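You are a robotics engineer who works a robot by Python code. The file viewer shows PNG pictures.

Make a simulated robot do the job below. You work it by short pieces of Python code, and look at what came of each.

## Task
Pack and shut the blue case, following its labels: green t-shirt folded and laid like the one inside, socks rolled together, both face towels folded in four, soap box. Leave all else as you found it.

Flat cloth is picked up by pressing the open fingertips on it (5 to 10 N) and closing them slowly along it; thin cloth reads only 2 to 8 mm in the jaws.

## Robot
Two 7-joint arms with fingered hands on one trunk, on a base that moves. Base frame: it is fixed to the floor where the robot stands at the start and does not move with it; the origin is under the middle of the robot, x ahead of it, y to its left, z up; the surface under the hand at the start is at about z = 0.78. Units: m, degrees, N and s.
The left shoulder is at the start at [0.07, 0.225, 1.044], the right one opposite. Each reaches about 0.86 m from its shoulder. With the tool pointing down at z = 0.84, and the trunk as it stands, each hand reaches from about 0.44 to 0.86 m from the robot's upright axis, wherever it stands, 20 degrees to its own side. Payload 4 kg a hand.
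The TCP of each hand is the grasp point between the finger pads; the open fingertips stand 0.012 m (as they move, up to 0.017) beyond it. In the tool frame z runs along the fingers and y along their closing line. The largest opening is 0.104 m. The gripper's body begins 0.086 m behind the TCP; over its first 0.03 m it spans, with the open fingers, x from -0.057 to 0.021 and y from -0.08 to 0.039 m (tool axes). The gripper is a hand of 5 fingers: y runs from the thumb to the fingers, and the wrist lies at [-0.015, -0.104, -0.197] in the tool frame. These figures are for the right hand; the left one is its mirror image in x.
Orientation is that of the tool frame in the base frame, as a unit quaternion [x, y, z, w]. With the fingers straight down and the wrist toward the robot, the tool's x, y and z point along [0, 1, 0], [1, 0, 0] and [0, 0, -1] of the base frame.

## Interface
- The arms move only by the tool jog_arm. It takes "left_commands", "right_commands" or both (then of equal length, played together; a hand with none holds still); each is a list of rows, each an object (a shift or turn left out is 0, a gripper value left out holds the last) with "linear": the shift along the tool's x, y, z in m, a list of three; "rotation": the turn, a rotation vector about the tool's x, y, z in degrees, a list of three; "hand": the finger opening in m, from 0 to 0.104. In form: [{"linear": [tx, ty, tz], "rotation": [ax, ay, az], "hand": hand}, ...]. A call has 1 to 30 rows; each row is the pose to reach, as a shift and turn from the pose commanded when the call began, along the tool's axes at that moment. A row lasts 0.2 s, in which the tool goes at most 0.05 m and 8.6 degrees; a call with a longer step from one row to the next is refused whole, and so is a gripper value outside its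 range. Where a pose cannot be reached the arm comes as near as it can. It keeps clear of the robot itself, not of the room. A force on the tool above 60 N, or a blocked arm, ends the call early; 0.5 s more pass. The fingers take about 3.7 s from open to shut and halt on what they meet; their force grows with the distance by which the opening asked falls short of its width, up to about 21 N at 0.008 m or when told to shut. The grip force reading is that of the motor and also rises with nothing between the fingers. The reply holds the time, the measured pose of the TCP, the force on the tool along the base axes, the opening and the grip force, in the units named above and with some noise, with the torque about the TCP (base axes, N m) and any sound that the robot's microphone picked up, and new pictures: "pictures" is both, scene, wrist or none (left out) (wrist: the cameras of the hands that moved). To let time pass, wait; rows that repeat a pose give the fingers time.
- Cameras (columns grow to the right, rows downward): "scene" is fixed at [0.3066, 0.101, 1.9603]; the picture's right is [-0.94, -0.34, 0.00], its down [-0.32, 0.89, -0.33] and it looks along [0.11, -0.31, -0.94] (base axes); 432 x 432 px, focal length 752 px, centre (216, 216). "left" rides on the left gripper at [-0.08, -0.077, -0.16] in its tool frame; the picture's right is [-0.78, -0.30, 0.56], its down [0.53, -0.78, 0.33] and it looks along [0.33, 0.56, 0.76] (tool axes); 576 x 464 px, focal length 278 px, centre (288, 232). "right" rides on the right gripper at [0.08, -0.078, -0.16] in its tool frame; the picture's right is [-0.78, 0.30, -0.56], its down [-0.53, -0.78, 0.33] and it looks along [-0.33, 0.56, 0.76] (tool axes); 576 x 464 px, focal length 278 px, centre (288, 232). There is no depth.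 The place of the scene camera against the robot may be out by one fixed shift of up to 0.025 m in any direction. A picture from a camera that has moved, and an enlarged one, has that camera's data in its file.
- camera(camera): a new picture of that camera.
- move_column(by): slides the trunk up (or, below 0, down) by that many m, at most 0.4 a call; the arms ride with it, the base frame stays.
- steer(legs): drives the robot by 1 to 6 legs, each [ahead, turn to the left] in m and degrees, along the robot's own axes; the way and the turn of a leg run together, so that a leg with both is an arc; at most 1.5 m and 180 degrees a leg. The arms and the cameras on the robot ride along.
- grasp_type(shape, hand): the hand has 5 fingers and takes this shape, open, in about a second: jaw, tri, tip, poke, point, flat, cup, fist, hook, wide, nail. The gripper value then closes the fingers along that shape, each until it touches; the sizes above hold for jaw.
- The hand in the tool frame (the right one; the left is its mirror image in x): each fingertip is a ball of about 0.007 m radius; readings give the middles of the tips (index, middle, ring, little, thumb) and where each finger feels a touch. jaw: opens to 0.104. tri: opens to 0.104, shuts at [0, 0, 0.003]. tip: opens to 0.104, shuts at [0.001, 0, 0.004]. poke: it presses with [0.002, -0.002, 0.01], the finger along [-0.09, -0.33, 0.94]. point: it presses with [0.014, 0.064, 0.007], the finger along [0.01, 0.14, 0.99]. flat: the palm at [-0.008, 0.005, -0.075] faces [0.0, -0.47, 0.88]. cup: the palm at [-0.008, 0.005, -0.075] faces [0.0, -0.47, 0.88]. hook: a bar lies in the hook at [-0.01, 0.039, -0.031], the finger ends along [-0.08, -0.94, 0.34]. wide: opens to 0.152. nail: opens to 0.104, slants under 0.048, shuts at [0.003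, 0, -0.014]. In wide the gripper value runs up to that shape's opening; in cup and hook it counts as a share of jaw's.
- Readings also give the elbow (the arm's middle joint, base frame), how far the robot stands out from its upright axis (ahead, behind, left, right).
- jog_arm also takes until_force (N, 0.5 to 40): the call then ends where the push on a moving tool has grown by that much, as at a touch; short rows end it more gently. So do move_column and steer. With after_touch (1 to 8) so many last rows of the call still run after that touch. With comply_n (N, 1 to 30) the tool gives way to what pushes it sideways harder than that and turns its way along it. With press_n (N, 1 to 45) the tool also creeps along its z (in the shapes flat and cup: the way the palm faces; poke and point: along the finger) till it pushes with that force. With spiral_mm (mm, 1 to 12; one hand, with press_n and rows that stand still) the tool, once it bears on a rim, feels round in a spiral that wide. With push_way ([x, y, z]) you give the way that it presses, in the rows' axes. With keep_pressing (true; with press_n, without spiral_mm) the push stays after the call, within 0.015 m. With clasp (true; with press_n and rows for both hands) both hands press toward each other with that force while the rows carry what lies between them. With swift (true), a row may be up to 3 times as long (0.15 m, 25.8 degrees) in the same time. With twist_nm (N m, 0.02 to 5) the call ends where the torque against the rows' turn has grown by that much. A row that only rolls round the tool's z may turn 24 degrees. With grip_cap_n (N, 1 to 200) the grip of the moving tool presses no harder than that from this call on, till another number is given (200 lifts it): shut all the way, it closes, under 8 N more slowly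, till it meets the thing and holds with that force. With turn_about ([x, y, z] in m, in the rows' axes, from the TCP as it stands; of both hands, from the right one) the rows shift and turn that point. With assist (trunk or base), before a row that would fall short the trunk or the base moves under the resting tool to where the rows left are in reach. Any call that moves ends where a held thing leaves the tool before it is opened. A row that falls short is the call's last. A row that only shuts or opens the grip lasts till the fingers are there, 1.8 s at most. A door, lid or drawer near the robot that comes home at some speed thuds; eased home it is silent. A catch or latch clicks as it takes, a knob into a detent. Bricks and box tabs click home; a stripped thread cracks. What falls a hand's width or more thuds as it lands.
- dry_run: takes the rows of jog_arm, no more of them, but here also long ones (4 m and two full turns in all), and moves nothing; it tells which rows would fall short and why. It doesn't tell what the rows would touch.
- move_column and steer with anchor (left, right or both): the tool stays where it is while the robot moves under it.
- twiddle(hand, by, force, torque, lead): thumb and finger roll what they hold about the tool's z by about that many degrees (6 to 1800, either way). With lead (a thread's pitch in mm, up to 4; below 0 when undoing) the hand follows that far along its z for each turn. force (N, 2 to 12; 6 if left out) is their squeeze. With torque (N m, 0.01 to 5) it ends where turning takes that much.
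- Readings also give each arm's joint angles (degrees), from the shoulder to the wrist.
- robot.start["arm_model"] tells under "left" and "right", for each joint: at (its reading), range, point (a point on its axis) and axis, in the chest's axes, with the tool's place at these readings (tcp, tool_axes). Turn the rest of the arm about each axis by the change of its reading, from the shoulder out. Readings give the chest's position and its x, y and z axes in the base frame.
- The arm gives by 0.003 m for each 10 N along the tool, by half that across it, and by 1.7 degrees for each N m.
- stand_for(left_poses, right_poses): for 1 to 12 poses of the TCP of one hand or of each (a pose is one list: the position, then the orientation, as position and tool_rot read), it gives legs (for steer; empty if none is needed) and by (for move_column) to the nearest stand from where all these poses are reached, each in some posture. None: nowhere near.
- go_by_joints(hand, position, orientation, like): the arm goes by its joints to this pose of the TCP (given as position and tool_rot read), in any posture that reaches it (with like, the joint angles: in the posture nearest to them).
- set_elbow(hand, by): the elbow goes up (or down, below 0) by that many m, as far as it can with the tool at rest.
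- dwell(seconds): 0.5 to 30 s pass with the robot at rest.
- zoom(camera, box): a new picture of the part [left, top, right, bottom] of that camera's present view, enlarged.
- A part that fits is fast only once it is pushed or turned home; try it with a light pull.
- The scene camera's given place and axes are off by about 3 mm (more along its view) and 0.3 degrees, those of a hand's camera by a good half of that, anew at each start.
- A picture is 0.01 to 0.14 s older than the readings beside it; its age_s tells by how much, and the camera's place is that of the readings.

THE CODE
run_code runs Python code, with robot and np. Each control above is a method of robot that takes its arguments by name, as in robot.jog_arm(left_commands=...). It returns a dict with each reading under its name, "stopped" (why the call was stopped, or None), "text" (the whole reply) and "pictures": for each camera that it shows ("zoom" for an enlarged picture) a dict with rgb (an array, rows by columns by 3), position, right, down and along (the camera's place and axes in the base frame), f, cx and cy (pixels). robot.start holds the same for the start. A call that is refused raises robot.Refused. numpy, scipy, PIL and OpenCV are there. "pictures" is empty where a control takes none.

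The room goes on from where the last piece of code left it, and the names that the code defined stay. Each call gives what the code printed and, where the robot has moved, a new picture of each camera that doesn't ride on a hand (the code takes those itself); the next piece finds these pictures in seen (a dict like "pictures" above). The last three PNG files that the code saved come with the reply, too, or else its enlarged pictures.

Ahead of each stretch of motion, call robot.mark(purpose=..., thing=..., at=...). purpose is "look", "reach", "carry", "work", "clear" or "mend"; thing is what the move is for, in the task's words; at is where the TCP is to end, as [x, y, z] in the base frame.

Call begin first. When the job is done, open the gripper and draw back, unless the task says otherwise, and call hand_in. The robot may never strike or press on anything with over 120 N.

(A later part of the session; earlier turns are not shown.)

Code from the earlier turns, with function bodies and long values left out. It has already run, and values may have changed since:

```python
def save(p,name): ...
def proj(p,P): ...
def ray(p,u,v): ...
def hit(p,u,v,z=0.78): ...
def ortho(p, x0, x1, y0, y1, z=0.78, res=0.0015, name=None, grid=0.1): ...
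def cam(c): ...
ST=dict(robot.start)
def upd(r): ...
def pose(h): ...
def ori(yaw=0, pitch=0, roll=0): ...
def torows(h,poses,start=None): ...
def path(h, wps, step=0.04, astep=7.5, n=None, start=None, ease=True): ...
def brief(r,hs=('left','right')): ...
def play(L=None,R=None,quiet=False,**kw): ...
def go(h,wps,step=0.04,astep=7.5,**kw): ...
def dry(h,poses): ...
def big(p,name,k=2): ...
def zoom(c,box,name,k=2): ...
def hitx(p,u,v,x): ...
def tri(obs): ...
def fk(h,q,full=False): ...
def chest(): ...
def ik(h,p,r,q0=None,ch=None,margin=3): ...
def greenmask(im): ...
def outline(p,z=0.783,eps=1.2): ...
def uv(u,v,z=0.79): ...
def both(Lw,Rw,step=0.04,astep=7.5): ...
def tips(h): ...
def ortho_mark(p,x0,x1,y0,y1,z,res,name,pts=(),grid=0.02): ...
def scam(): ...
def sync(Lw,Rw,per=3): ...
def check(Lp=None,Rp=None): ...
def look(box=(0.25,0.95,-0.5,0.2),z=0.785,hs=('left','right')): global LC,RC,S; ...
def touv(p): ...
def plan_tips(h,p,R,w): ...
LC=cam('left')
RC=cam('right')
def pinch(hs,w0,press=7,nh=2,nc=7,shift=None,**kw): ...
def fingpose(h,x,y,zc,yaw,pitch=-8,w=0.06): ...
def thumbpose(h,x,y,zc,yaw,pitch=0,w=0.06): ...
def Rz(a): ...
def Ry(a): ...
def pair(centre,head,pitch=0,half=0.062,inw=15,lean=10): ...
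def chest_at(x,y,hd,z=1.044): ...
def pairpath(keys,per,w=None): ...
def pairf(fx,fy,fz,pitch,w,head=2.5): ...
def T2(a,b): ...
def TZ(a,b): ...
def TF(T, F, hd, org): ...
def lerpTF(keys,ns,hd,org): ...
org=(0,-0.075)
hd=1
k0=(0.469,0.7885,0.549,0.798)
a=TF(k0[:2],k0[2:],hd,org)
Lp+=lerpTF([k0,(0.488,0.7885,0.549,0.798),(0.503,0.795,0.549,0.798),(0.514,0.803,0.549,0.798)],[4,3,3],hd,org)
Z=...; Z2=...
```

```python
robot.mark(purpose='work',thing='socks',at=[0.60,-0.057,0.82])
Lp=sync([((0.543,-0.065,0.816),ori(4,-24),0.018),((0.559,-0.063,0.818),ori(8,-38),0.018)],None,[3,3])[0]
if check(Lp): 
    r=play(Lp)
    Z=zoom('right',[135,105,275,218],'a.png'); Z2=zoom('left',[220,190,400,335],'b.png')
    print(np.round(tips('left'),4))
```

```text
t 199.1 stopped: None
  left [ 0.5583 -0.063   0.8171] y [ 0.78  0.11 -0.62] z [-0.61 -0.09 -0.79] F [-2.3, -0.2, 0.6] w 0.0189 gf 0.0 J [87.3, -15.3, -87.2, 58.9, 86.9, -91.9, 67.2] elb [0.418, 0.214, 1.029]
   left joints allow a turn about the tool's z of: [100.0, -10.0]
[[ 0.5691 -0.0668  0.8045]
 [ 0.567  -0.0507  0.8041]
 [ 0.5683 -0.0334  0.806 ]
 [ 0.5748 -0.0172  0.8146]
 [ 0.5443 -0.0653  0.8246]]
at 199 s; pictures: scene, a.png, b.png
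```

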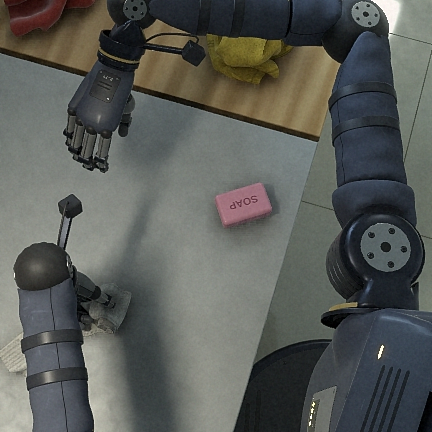

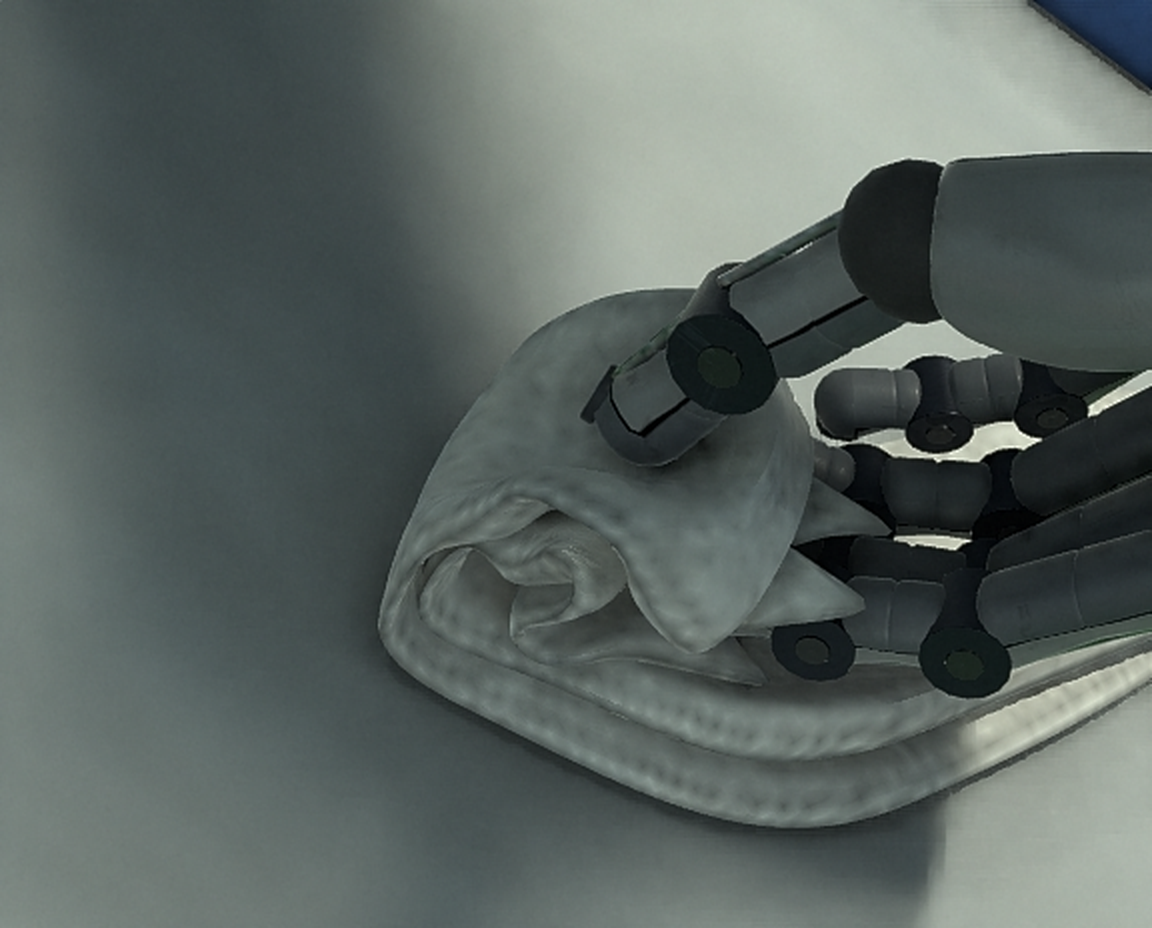

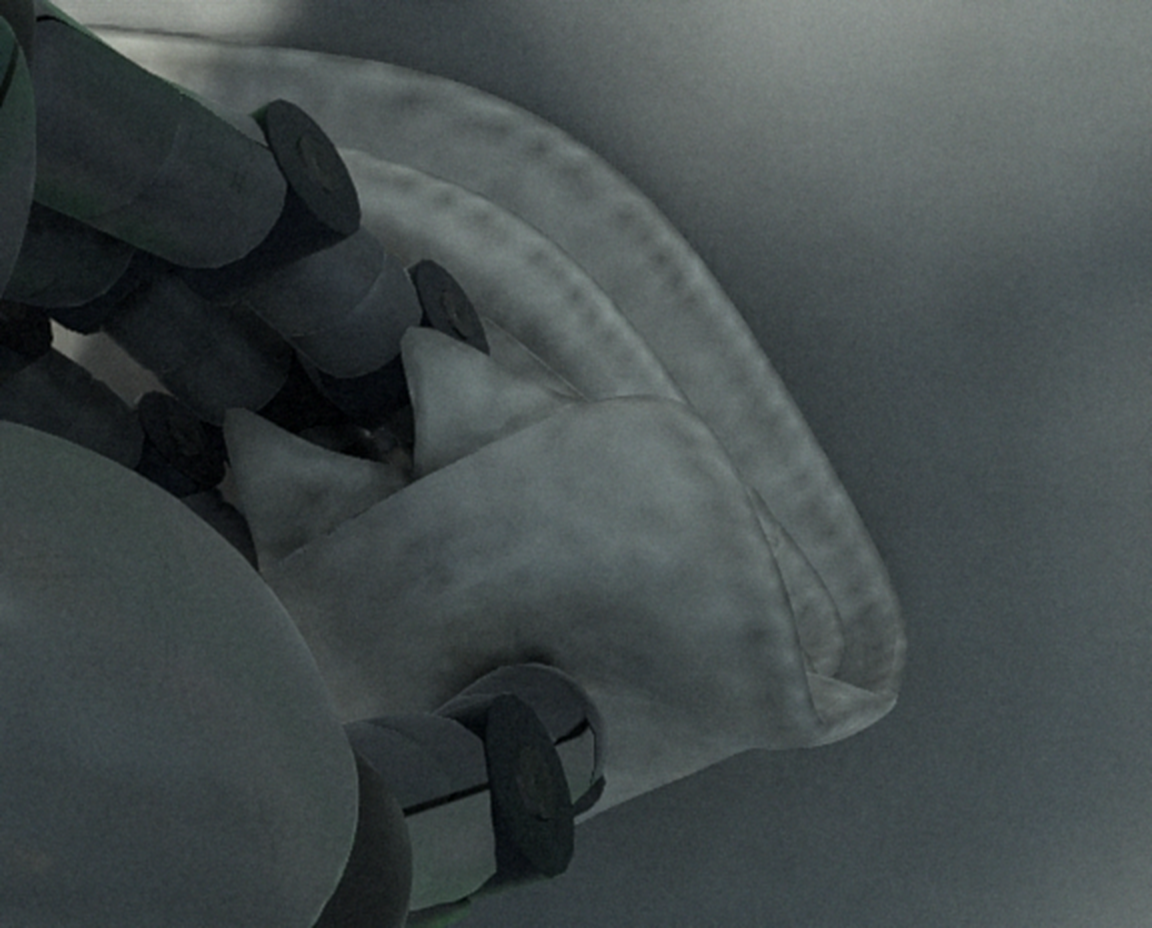

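```python
robot.mark(purpose='work',thing='socks',at=[0.625,-0.05,0.82])
org=(0.5443,-0.0653); hd=11
keys=[(0,0.8235,0.0245,0.8045),(0.003,0.817,0.062,0.807),(0.022,0.813,0.082,0.818),(0.052,0.812,0.112,0.822)]
Lp=lerpTF(keys,[7,3,3],hd,org)
if check(Lp): 
    r=play(Lp)
    Z=zoom('right',[150,110,290,223],'a.png'); Z2=zoom('left',[230,230,430,391],'b.png')
    print(np.round(tips('left'),4))
```

```text
t 202.1 stopped: None
  left [ 0.6248 -0.0493  0.8214] y [0.97 0.19 0.17] z [ 0.16  0.04 -0.99] F [-2.1, -1.6, -1.1] w 0.0464 gf 0.0 J [85.4, -10.6, -93.3, 84.7, 39.0, -89.5, 92.9] elb [0.418, 0.24, 1.0159]
   left joints allow a turn about the tool's z of: [140.0, -30.0]
[[ 0.6561 -0.0494  0.8227]
 [ 0.653  -0.0329  0.8228]
 [ 0.6495 -0.0158  0.8272]
 [ 0.6467 -0.0017  0.8384]
 [ 0.595  -0.054   0.8129]]
at 202 s; pictures: scene, a.png, b.png
```

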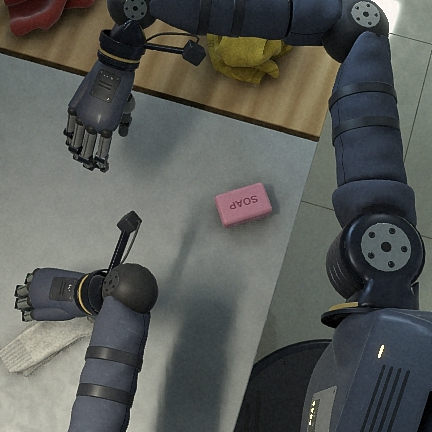

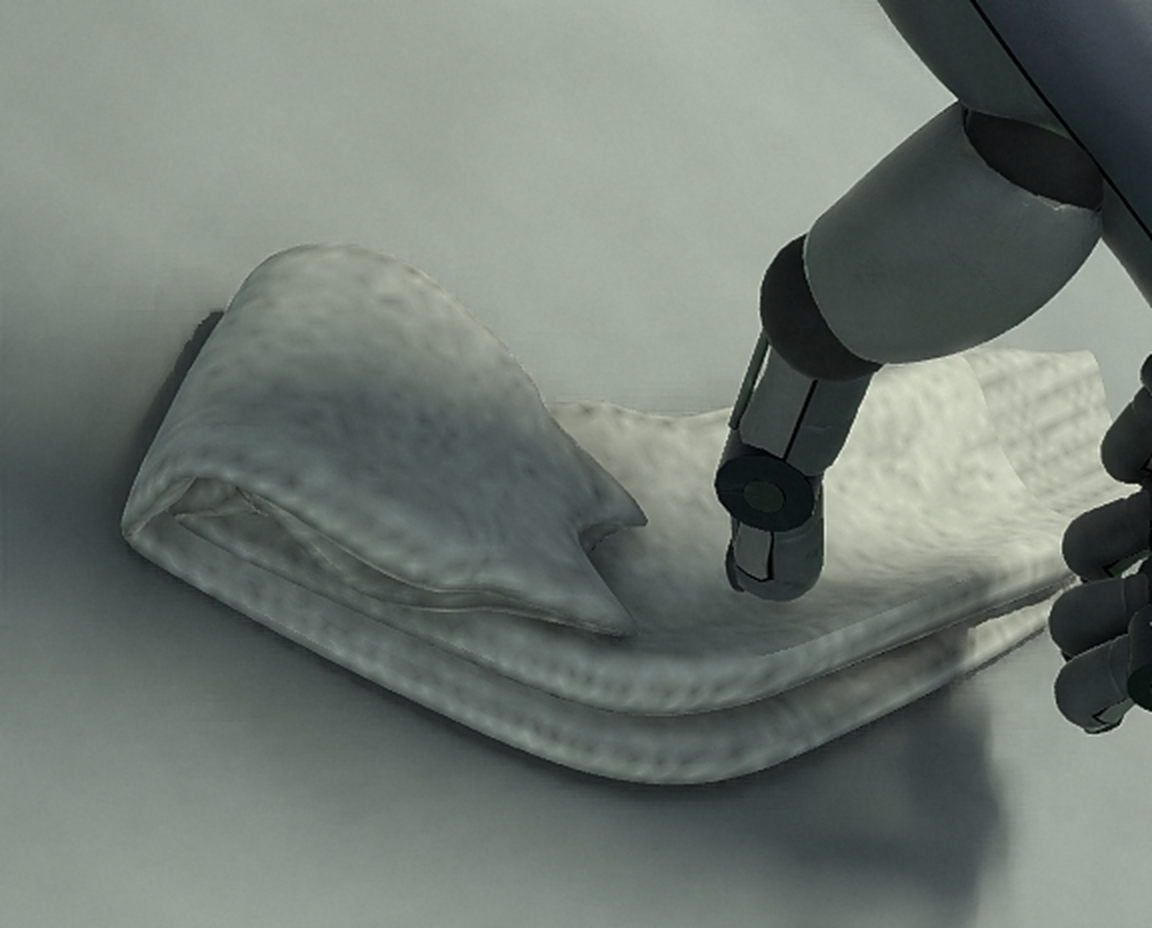

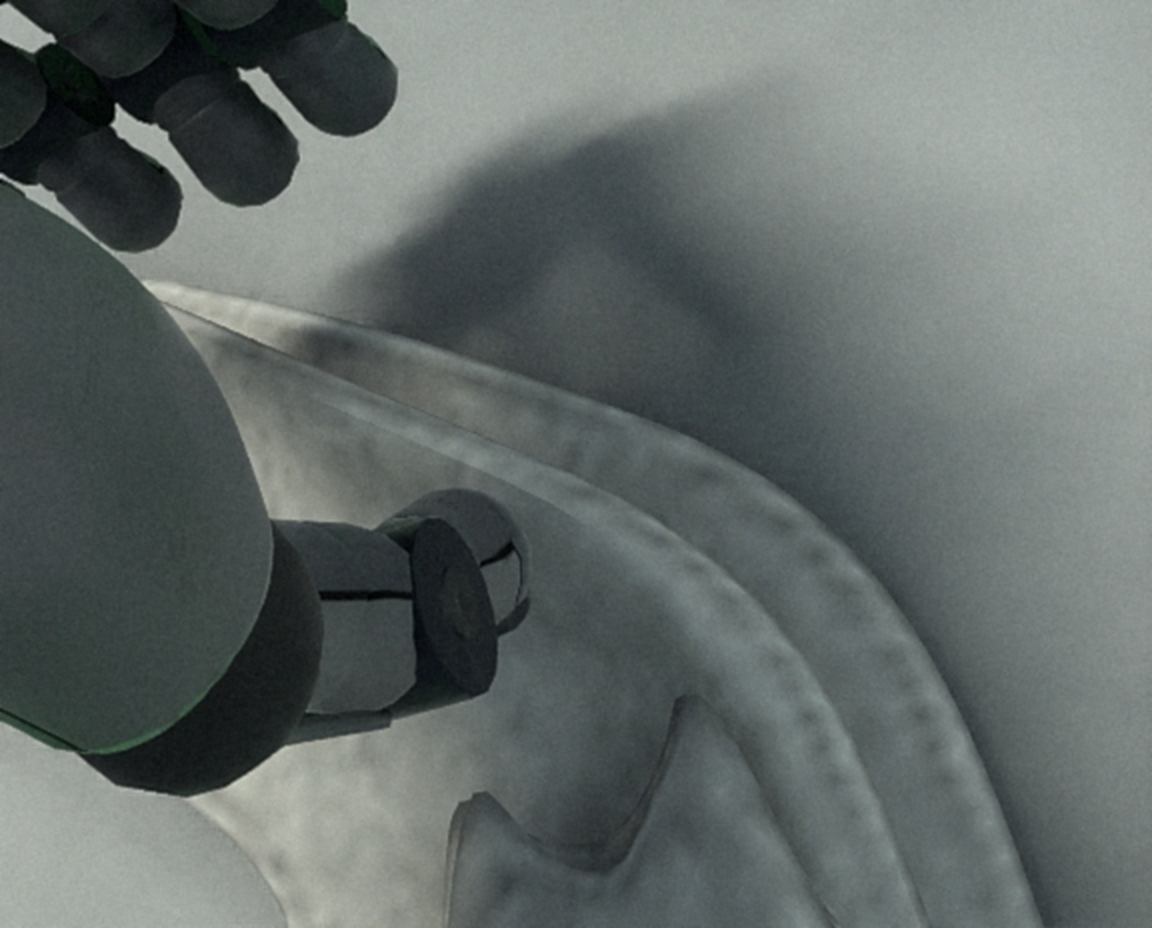

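```python
for h,hd,pt,p in [('right',0,8,(0.515,-0.058,0.80)),('right',10,8,(0.515,-0.058,0.80)),('right',15,10,(0.515,-0.058,0.80)),('right',20,10,(0.515,-0.058,0.80)),('right',30,-20,(0.56,-0.05,0.86)),('right',60,-35,(0.61,-0.02,0.82)),('left',-35,10,(0.48,0.14,0.91)),('left',-35,0,(0.50,0.14,0.90)),('left',-45,10,(0.52,0.15,0.90)),('left',45,-35,(0.61,-0.02,0.82)),('left',55,-35,(0.61,-0.02,0.82))]:
    q,e,ea,el=ik(h,p,ori(hd,pt)); print(h,hd,pt,p,np.round(q),round(e,1),round(ea,1),np.round(el,2))
LC=cam('left'); RC=cam('right')
ortho(LC,0.44,0.72,-0.14,0.12,z=0.79,res=0.0004,name='a.png',grid=0.02)
ortho(RC,0.44,0.72,-0.14,0.12,z=0.79,res=0.0004,name='b.png',grid=0.02)
```

```text
right 0 8 (0.515, -0.058, 0.8) [  65.   45.  -79.  141.   31. -112.   97.] 12.4 4.2 [ 0.48 -0.35  0.94]
right 10 8 (0.515, -0.058, 0.8) [  54.   48.  -66.  141.   31. -104.   80.] 17.2 5.6 [ 0.45 -0.37  0.91]
right 15 10 (0.515, -0.058, 0.8) [  48.   49.  -59.  141.   30. -100.   71.] 21.5 6.7 [ 0.44 -0.38  0.9 ]
right 20 10 (0.515, -0.058, 0.8) [ 47.  53. -57. 141.  33. -92.  66.] 21.7 6.8 [ 0.43 -0.4   0.91]
right 30 -20 (0.56, -0.05, 0.86) [ 97.  52. -91. 119.  82. -82.  53.] 0.0 0.0 [ 0.48 -0.38  1.07]
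right 60 -35 (0.61, -0.02, 0.82) [  99.   34. -104.   92.   97.  -80.   12.] 0.0 0.0 [ 0.52 -0.29  1.08]
left -35 10 (0.48, 0.14, 0.91) [ 89.  47. -79. 133.  66. -61.  43.] 0.0 0.0 [0.26 0.52 1.04]
left -35 0 (0.5, 0.14, 0.9) [ 86.  38. -74. 123.  73. -72.  36.] 0.0 0.0 [0.3  0.49 1.03]
left -45 10 (0.52, 0.15, 0.9) [ 80.  45. -72. 122.  76. -58.  18.] 0.0 0.0 [0.27 0.51 1.01]
left 45 -35 (0.61, -0.02, 0.82) [  79.  -11.  -71.   59.   67. -102.   96.] 0.0 0.0 [0.41 0.24 0.99]
left 55 -35 (0.61, -0.02, 0.82) [  78.  -10.  -71.   61.   67. -103.  107.] 0.0 0.0 [0.41 0.24 0.98]
at 202 s; pictures: a.png, b.png
```

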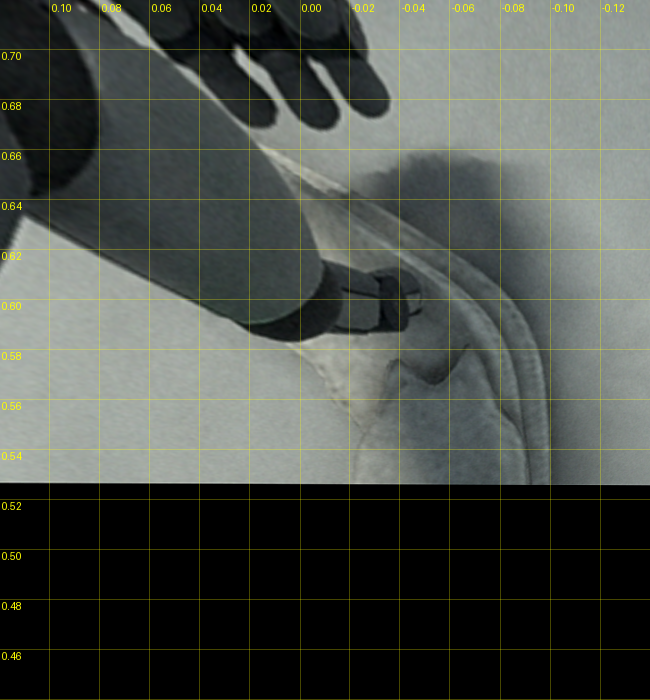

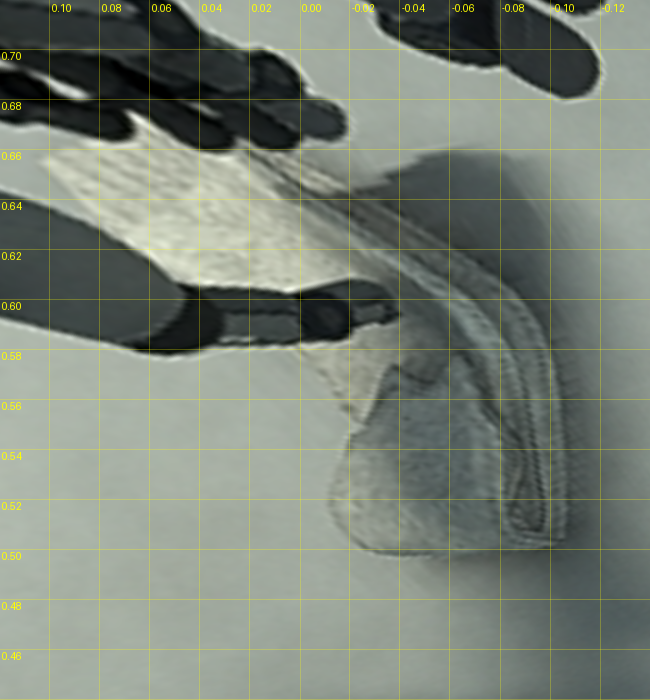

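```python
org=(0,-0.066); hd=0
robot.mark(purpose='reach',thing='socks',at=[0.531,-0.066,0.803])
k0=(0.481,0.7885,0.542,0.800)
a=TF(k0[:2],k0[2:],hd,org)
Lp=sync([((0.60,-0.054,0.848),ori(8,10),a[2]),((0.525,-0.065,0.848),ori(1,10),a[2]),((a[0][0]+0.001,a[0][1],0.825),a[1],a[2]),a],None,[2,3,2,2])[0]
Lp+=lerpTF([k0,(0.499,0.7885,0.542,0.799),(0.515,0.793,0.541,0.799),(0.525,0.797,0.539,0.800)],[4,3,3],hd,org)
Lp+=[Lp[-1]]
if check(Lp): 
    r=play(Lp,grip_cap_n=14)
    Z=zoom('right',[125,105,265,218],'a.png'); Z2=zoom('left',[220,190,400,335],'b.png')
    print(np.round(tips('left'),4))
```

```text
t 206.3 stopped: None
  left [ 0.5314 -0.0661  0.8018] y [0.98 0.   0.21] z [ 0.21 -0.01 -0.98] F [-3.0, -2.0, -0.9] w 0.0143 gf 13.7 J [75.9, -6.8, -92.8, 105.6, 27.1, -97.1, 93.1] elb [0.409, 0.26, 0.963]
   left joints allow a turn about the tool's z of: [170.0, -40.0]
[[ 0.5442 -0.072   0.8024]
 [ 0.5448 -0.0563  0.8018]
 [ 0.5409 -0.039   0.8036]
 [ 0.5418 -0.0233  0.8156]
 [ 0.5254 -0.0674  0.8008]]
at 206 s; pictures: scene, a.png, b.png
```

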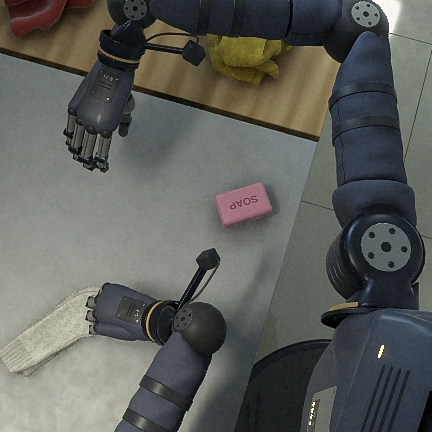

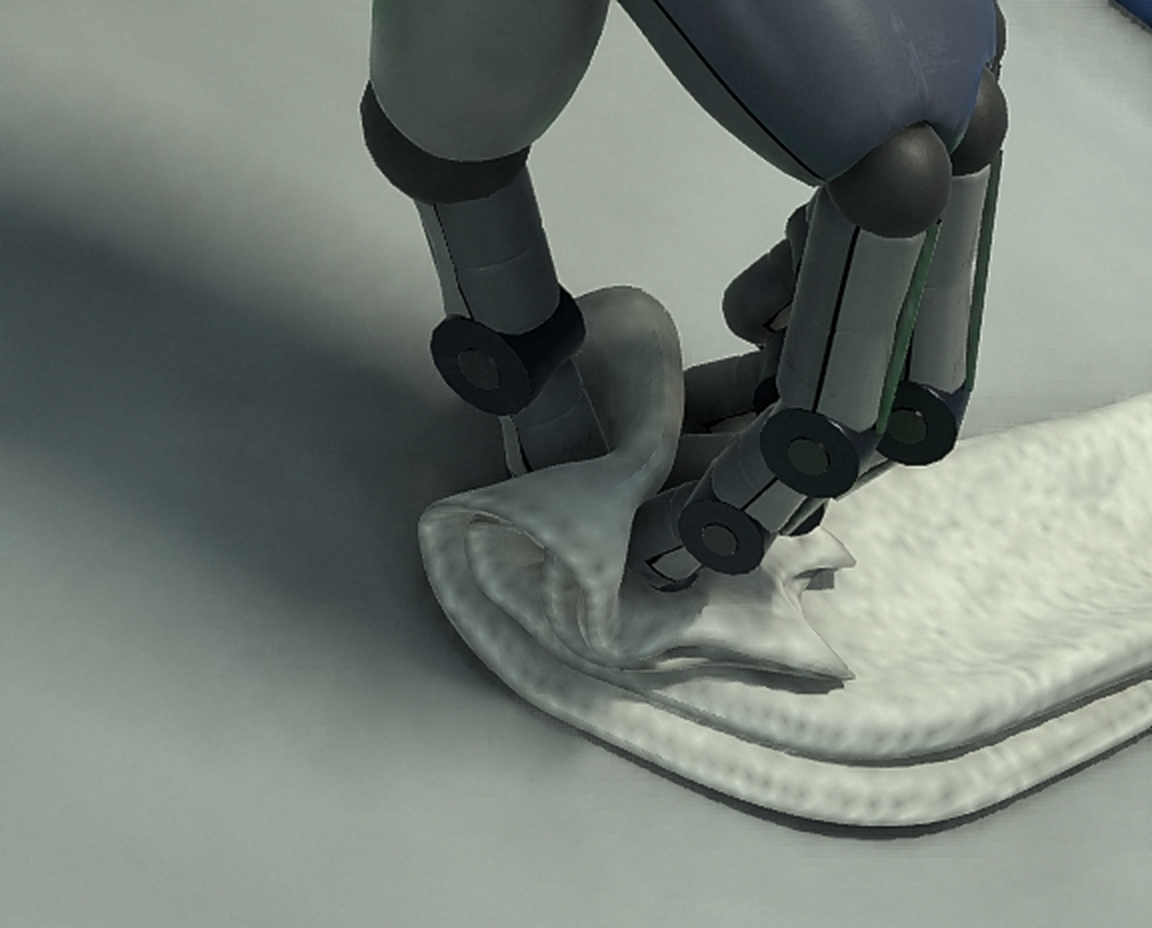

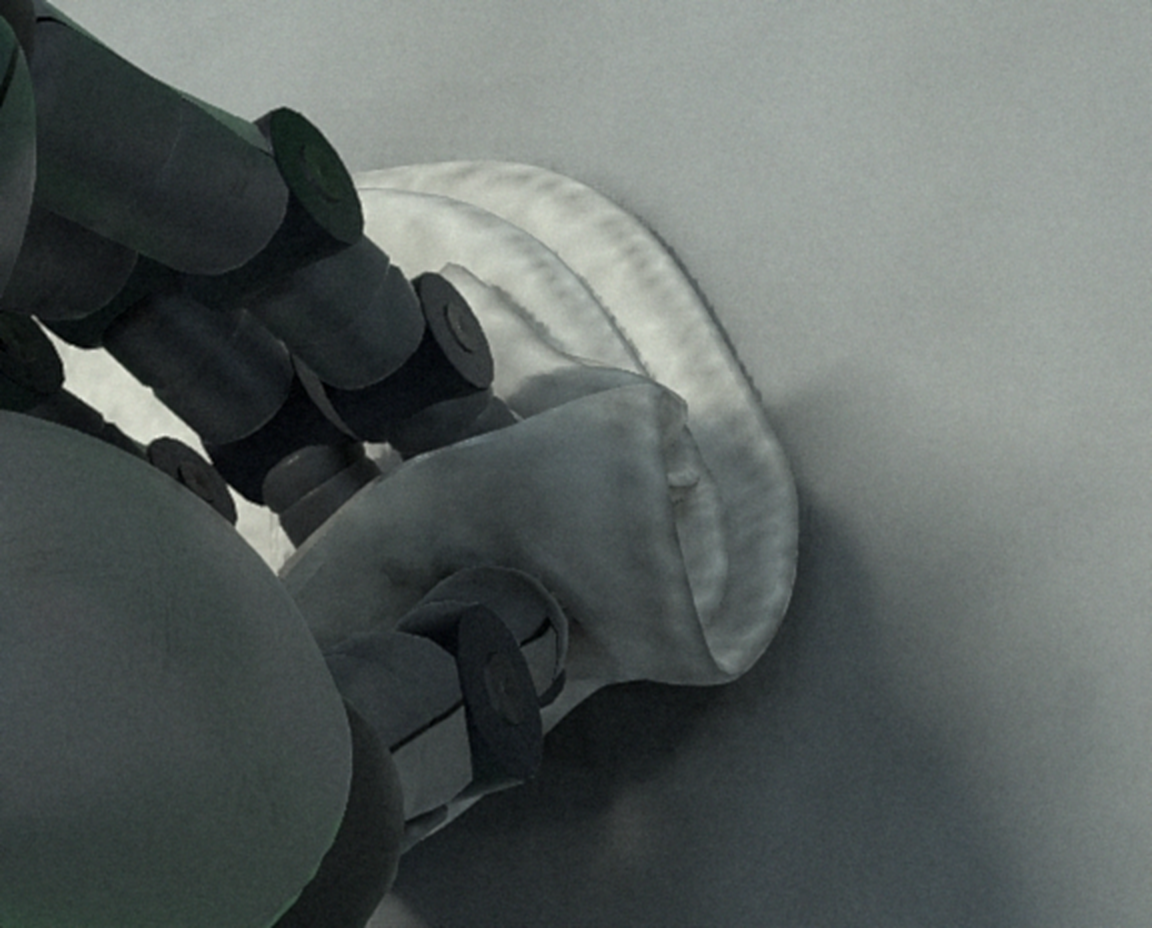

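```python
robot.mark(purpose='work',thing='socks',at=[0.565,-0.058,0.845])
Lp=sync([((0.537,-0.066,0.826),ori(2,-6)),((0.565,-0.058,0.846),ori(16,-32))],None,[3,4])[0]
if check(Lp): 
    r=play(Lp)
    Z=zoom('right',[150,110,290,223],'a.png'); Z2=zoom('left',[230,200,410,345],'b.png')
    print(np.round(tips('left'),4))
```

```text
t 208.2 stopped: None
  left [ 0.5651 -0.0583  0.8465] y [ 0.81  0.23 -0.53] z [-0.51 -0.14 -0.85] F [-3.0, 0.4, 0.3] w 0.0117 gf 13.6 J [92.2, -12.7, -87.3, 65.5, 86.2, -92.0, 79.1] elb [0.419, 0.228, 1.054]
   left joints allow a turn about the tool's z of: [120.0, -20.0]
[[ 0.5762 -0.0638  0.8373]
 [ 0.5709 -0.0459  0.837 ]
 [ 0.5632 -0.0295  0.8424]
 [ 0.5674 -0.0127  0.8509]
 [ 0.5593 -0.0588  0.8489]]
at 208 s; pictures: scene, a.png, b.png
```

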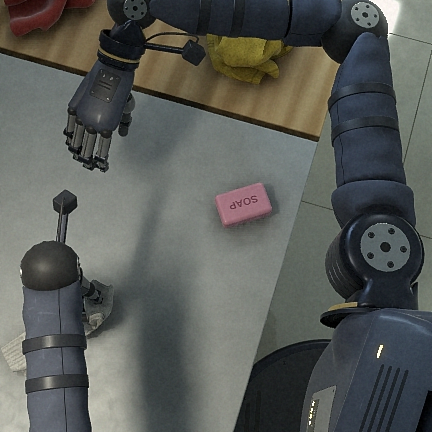

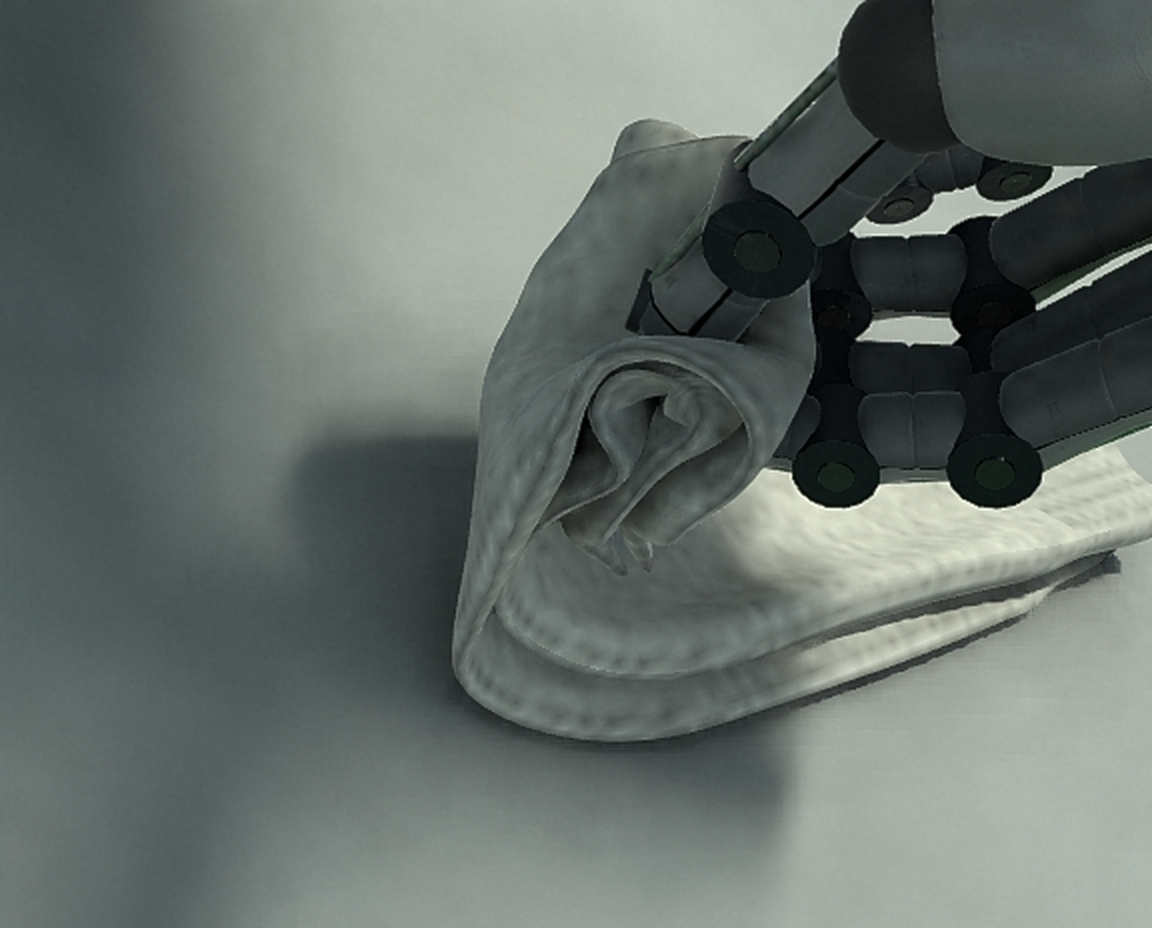

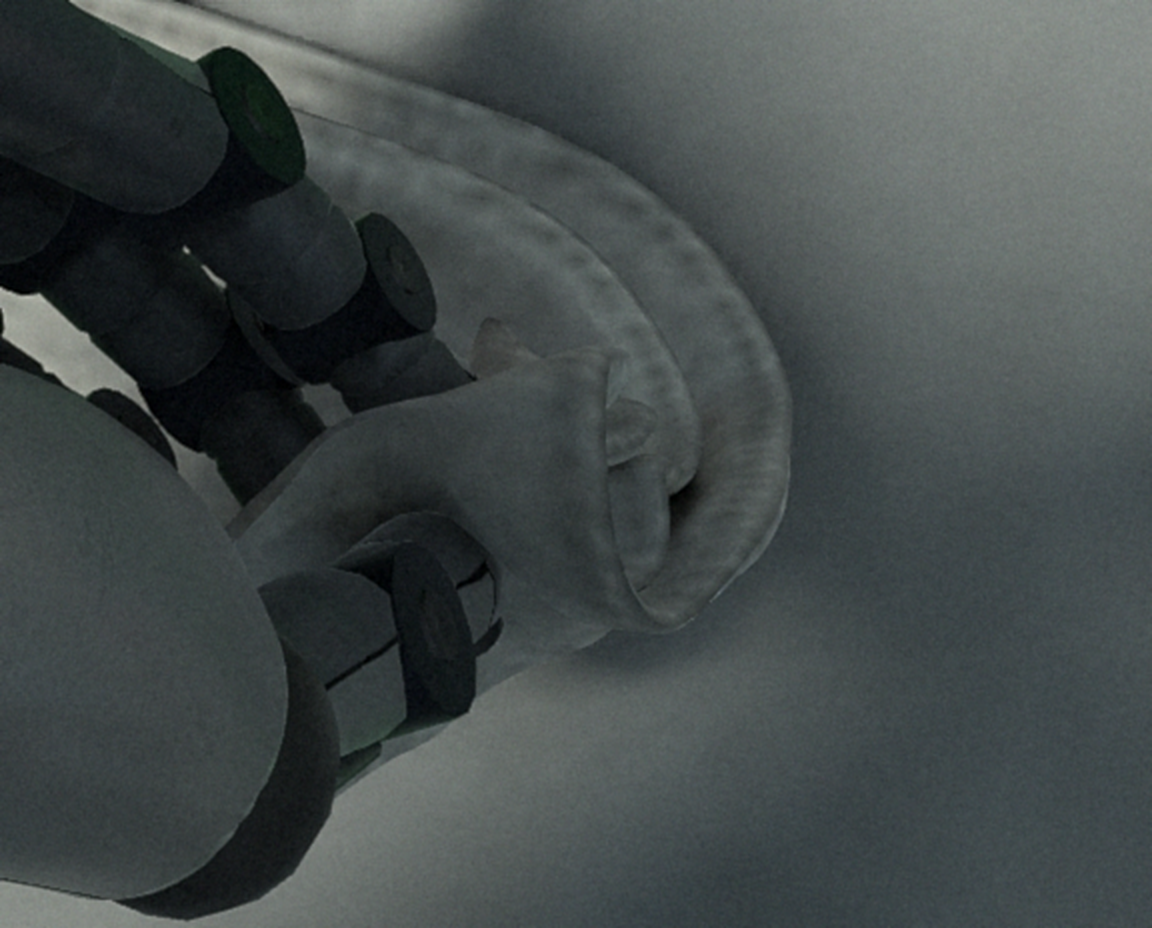

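```python
print(TZ((650,570),(490,320)))
LC=cam('left'); RC=cam('right')
ortho(LC,0.50,0.72,-0.12,0.12,z=0.79,res=0.0004,name='a.png',grid=0.02)
ortho(RC,0.50,0.72,-0.12,0.12,z=0.785,res=0.0004,name='b.png',grid=0.02)
```

```text
(array([ 0.5778, -0.0594,  0.7988]), [0.0013, 0.0013])
at 208 s; pictures: a.png, b.png
```

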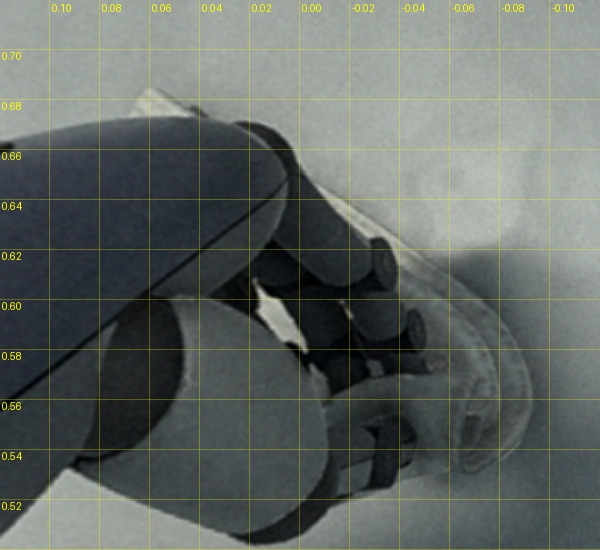

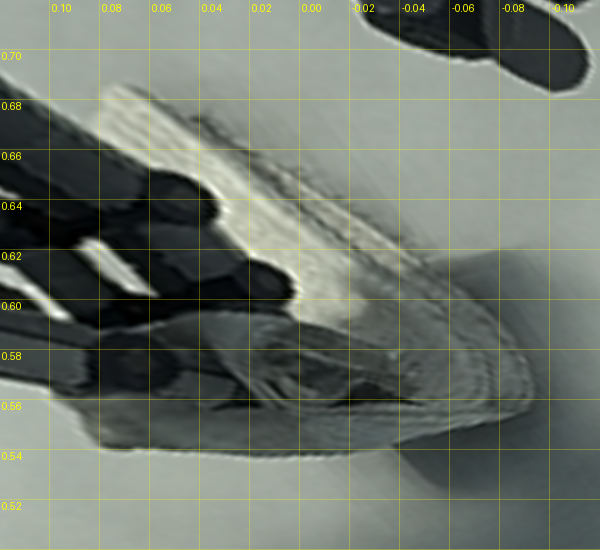

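```python
robot.mark(purpose='work',thing='socks',at=[0.600,-0.004,0.818])
Lp=sync([((0.585,-0.036,0.842),ori(34,-36)),((0.596,-0.012,0.830),ori(48,-36)),((0.600,-0.004,0.819),ori(53,-35))],None,[3,3,2])[0]
if check(Lp): 
    r=play(Lp)
    Z=zoom('right',[170,110,310,223],'a.png'); Z2=zoom('left',[230,200,430,361],'b.png')
    print(np.round(tips('left'),4))
```

```text
t 210.3 stopped: None
  left [ 0.5992 -0.004   0.8187] y [ 0.49  0.66 -0.57] z [-0.34 -0.45 -0.82] F [-1.8, -2.0, -0.1] w 0.0073 gf 14.4 J [88.2, -4.6, -87.9, 67.4, 85.3, -92.1, 110.1] elb [0.417, 0.275, 1.034]
   left joints allow a turn about the tool's z of: [160.0, -30.0]
[[ 0.6079 -0.0022  0.8088]
 [ 0.5947  0.0082  0.8097]
 [ 0.58    0.0164  0.8151]
 [ 0.5732  0.0323  0.8237]
 [ 0.5943 -0.0088  0.8214]]
at 211 s; pictures: scene, a.png, b.png
```

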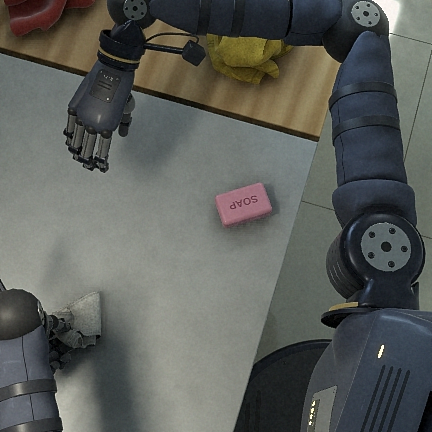

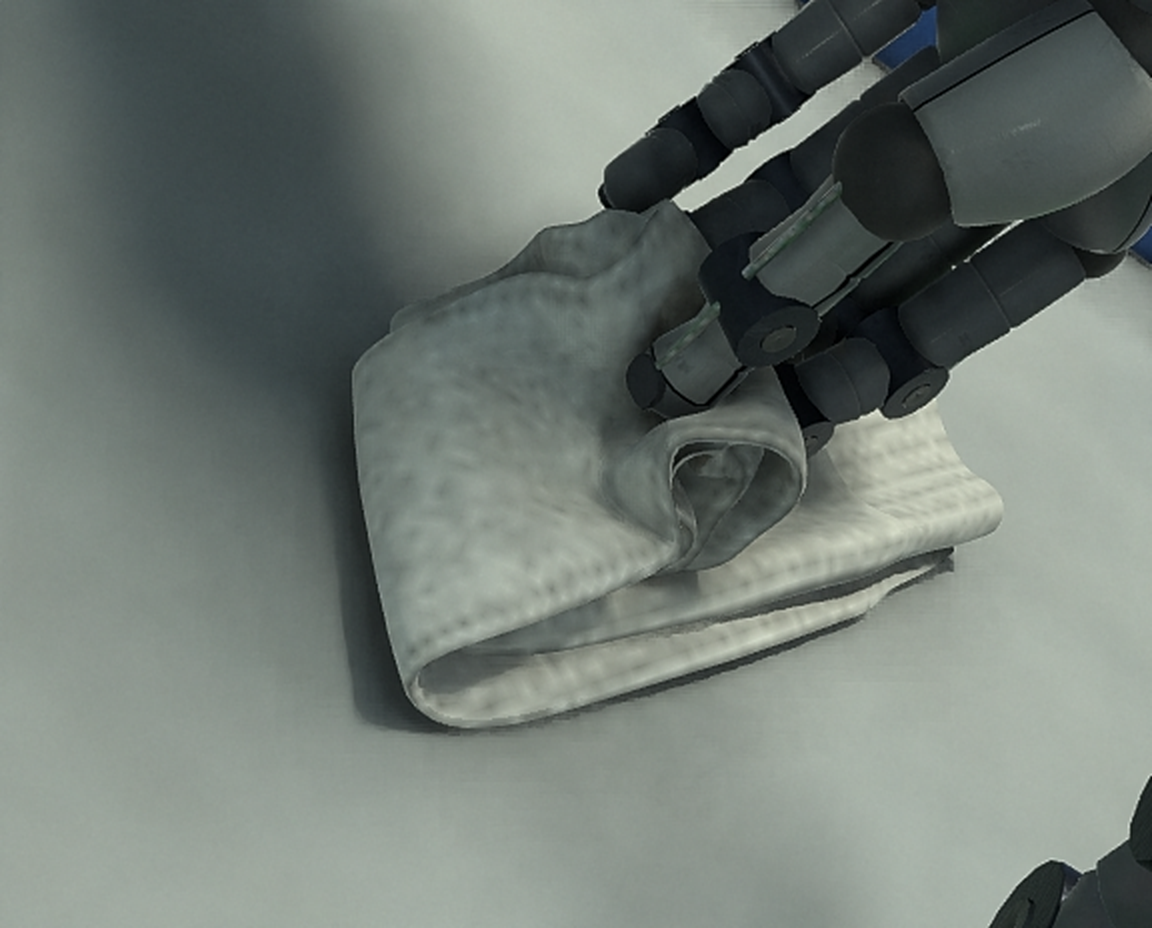

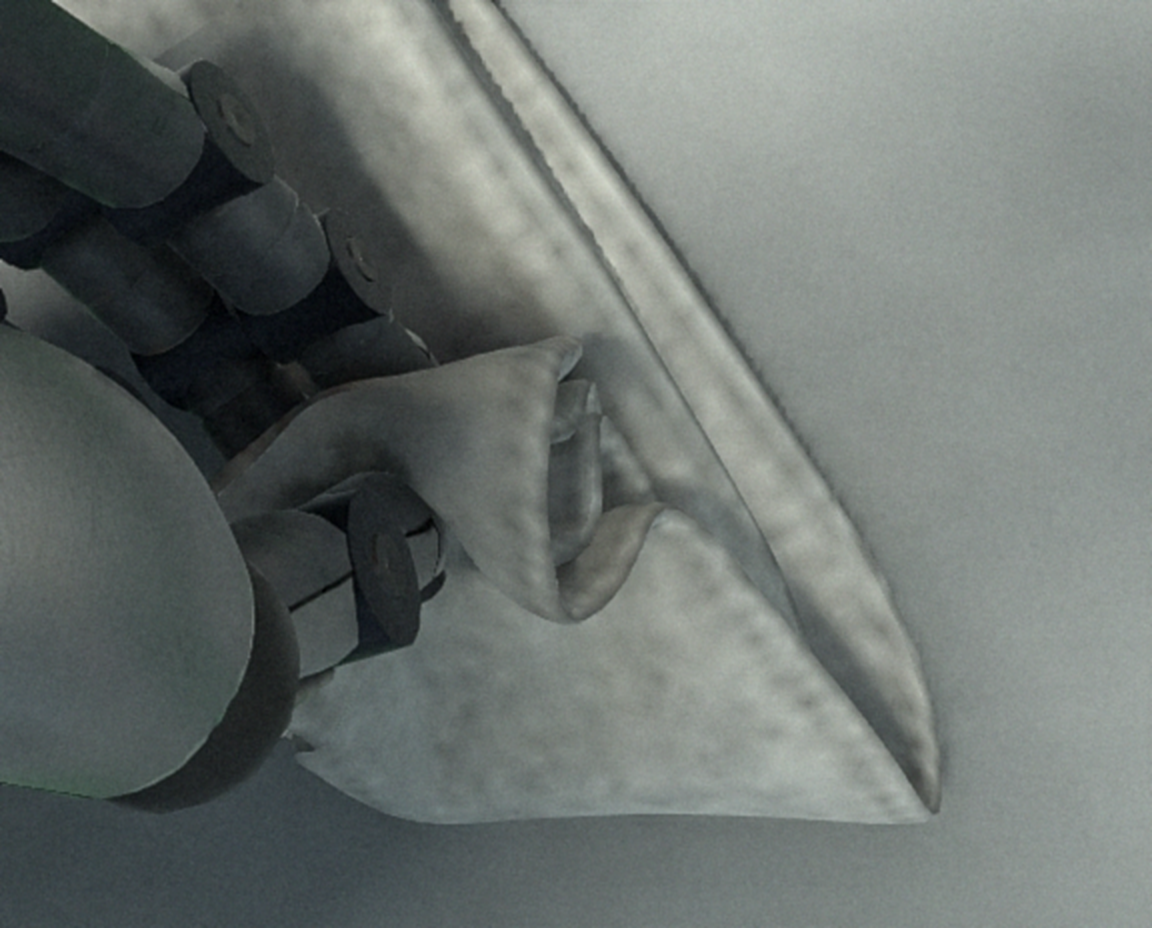

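```python
print('rear right',TZ((412,690),(935,810)))
robot.mark(purpose='work',thing='socks',at=[0.589,-0.021,0.815])
Lp=sync([((0.594,-0.013,0.821),ori(53,-38)),((0.589,-0.021,0.817),ori(53,-38))],None,[2,2])[0]
if check(Lp): 
    r=play(Lp)
    Z=zoom('right',[170,110,310,223],'a.png'); Z2=zoom('left',[230,220,430,381],'b.png')
    print(np.round(tips('left'),4))
```

```text
rear right (array([ 0.5743, -0.0839,  0.7896]), [0.0005, 0.0005])
t 212.3 stopped: None
  left [ 0.5889 -0.0202  0.817 ] y [ 0.47  0.63 -0.62] z [-0.37 -0.49 -0.79] F [-1.8, -1.3, -1.1] w 0.0073 gf 14.0 J [86.8, -5.3, -86.6, 67.5, 86.6, -91.7, 110.7] elb [0.417, 0.271, 1.027]
   left joints allow a turn about the tool's z of: [160.0, -30.0]
[[ 5.972e-01 -1.890e-02  8.067e-01]
 [ 5.841e-01 -8.500e-03  8.076e-01]
 [ 5.696e-01  1.000e-04  8.131e-01]
 [ 5.632e-01  1.650e-02  8.212e-01]
 [ 5.841e-01 -2.480e-02  8.201e-01]]
at 212 s; pictures: scene, a.png, b.png
```

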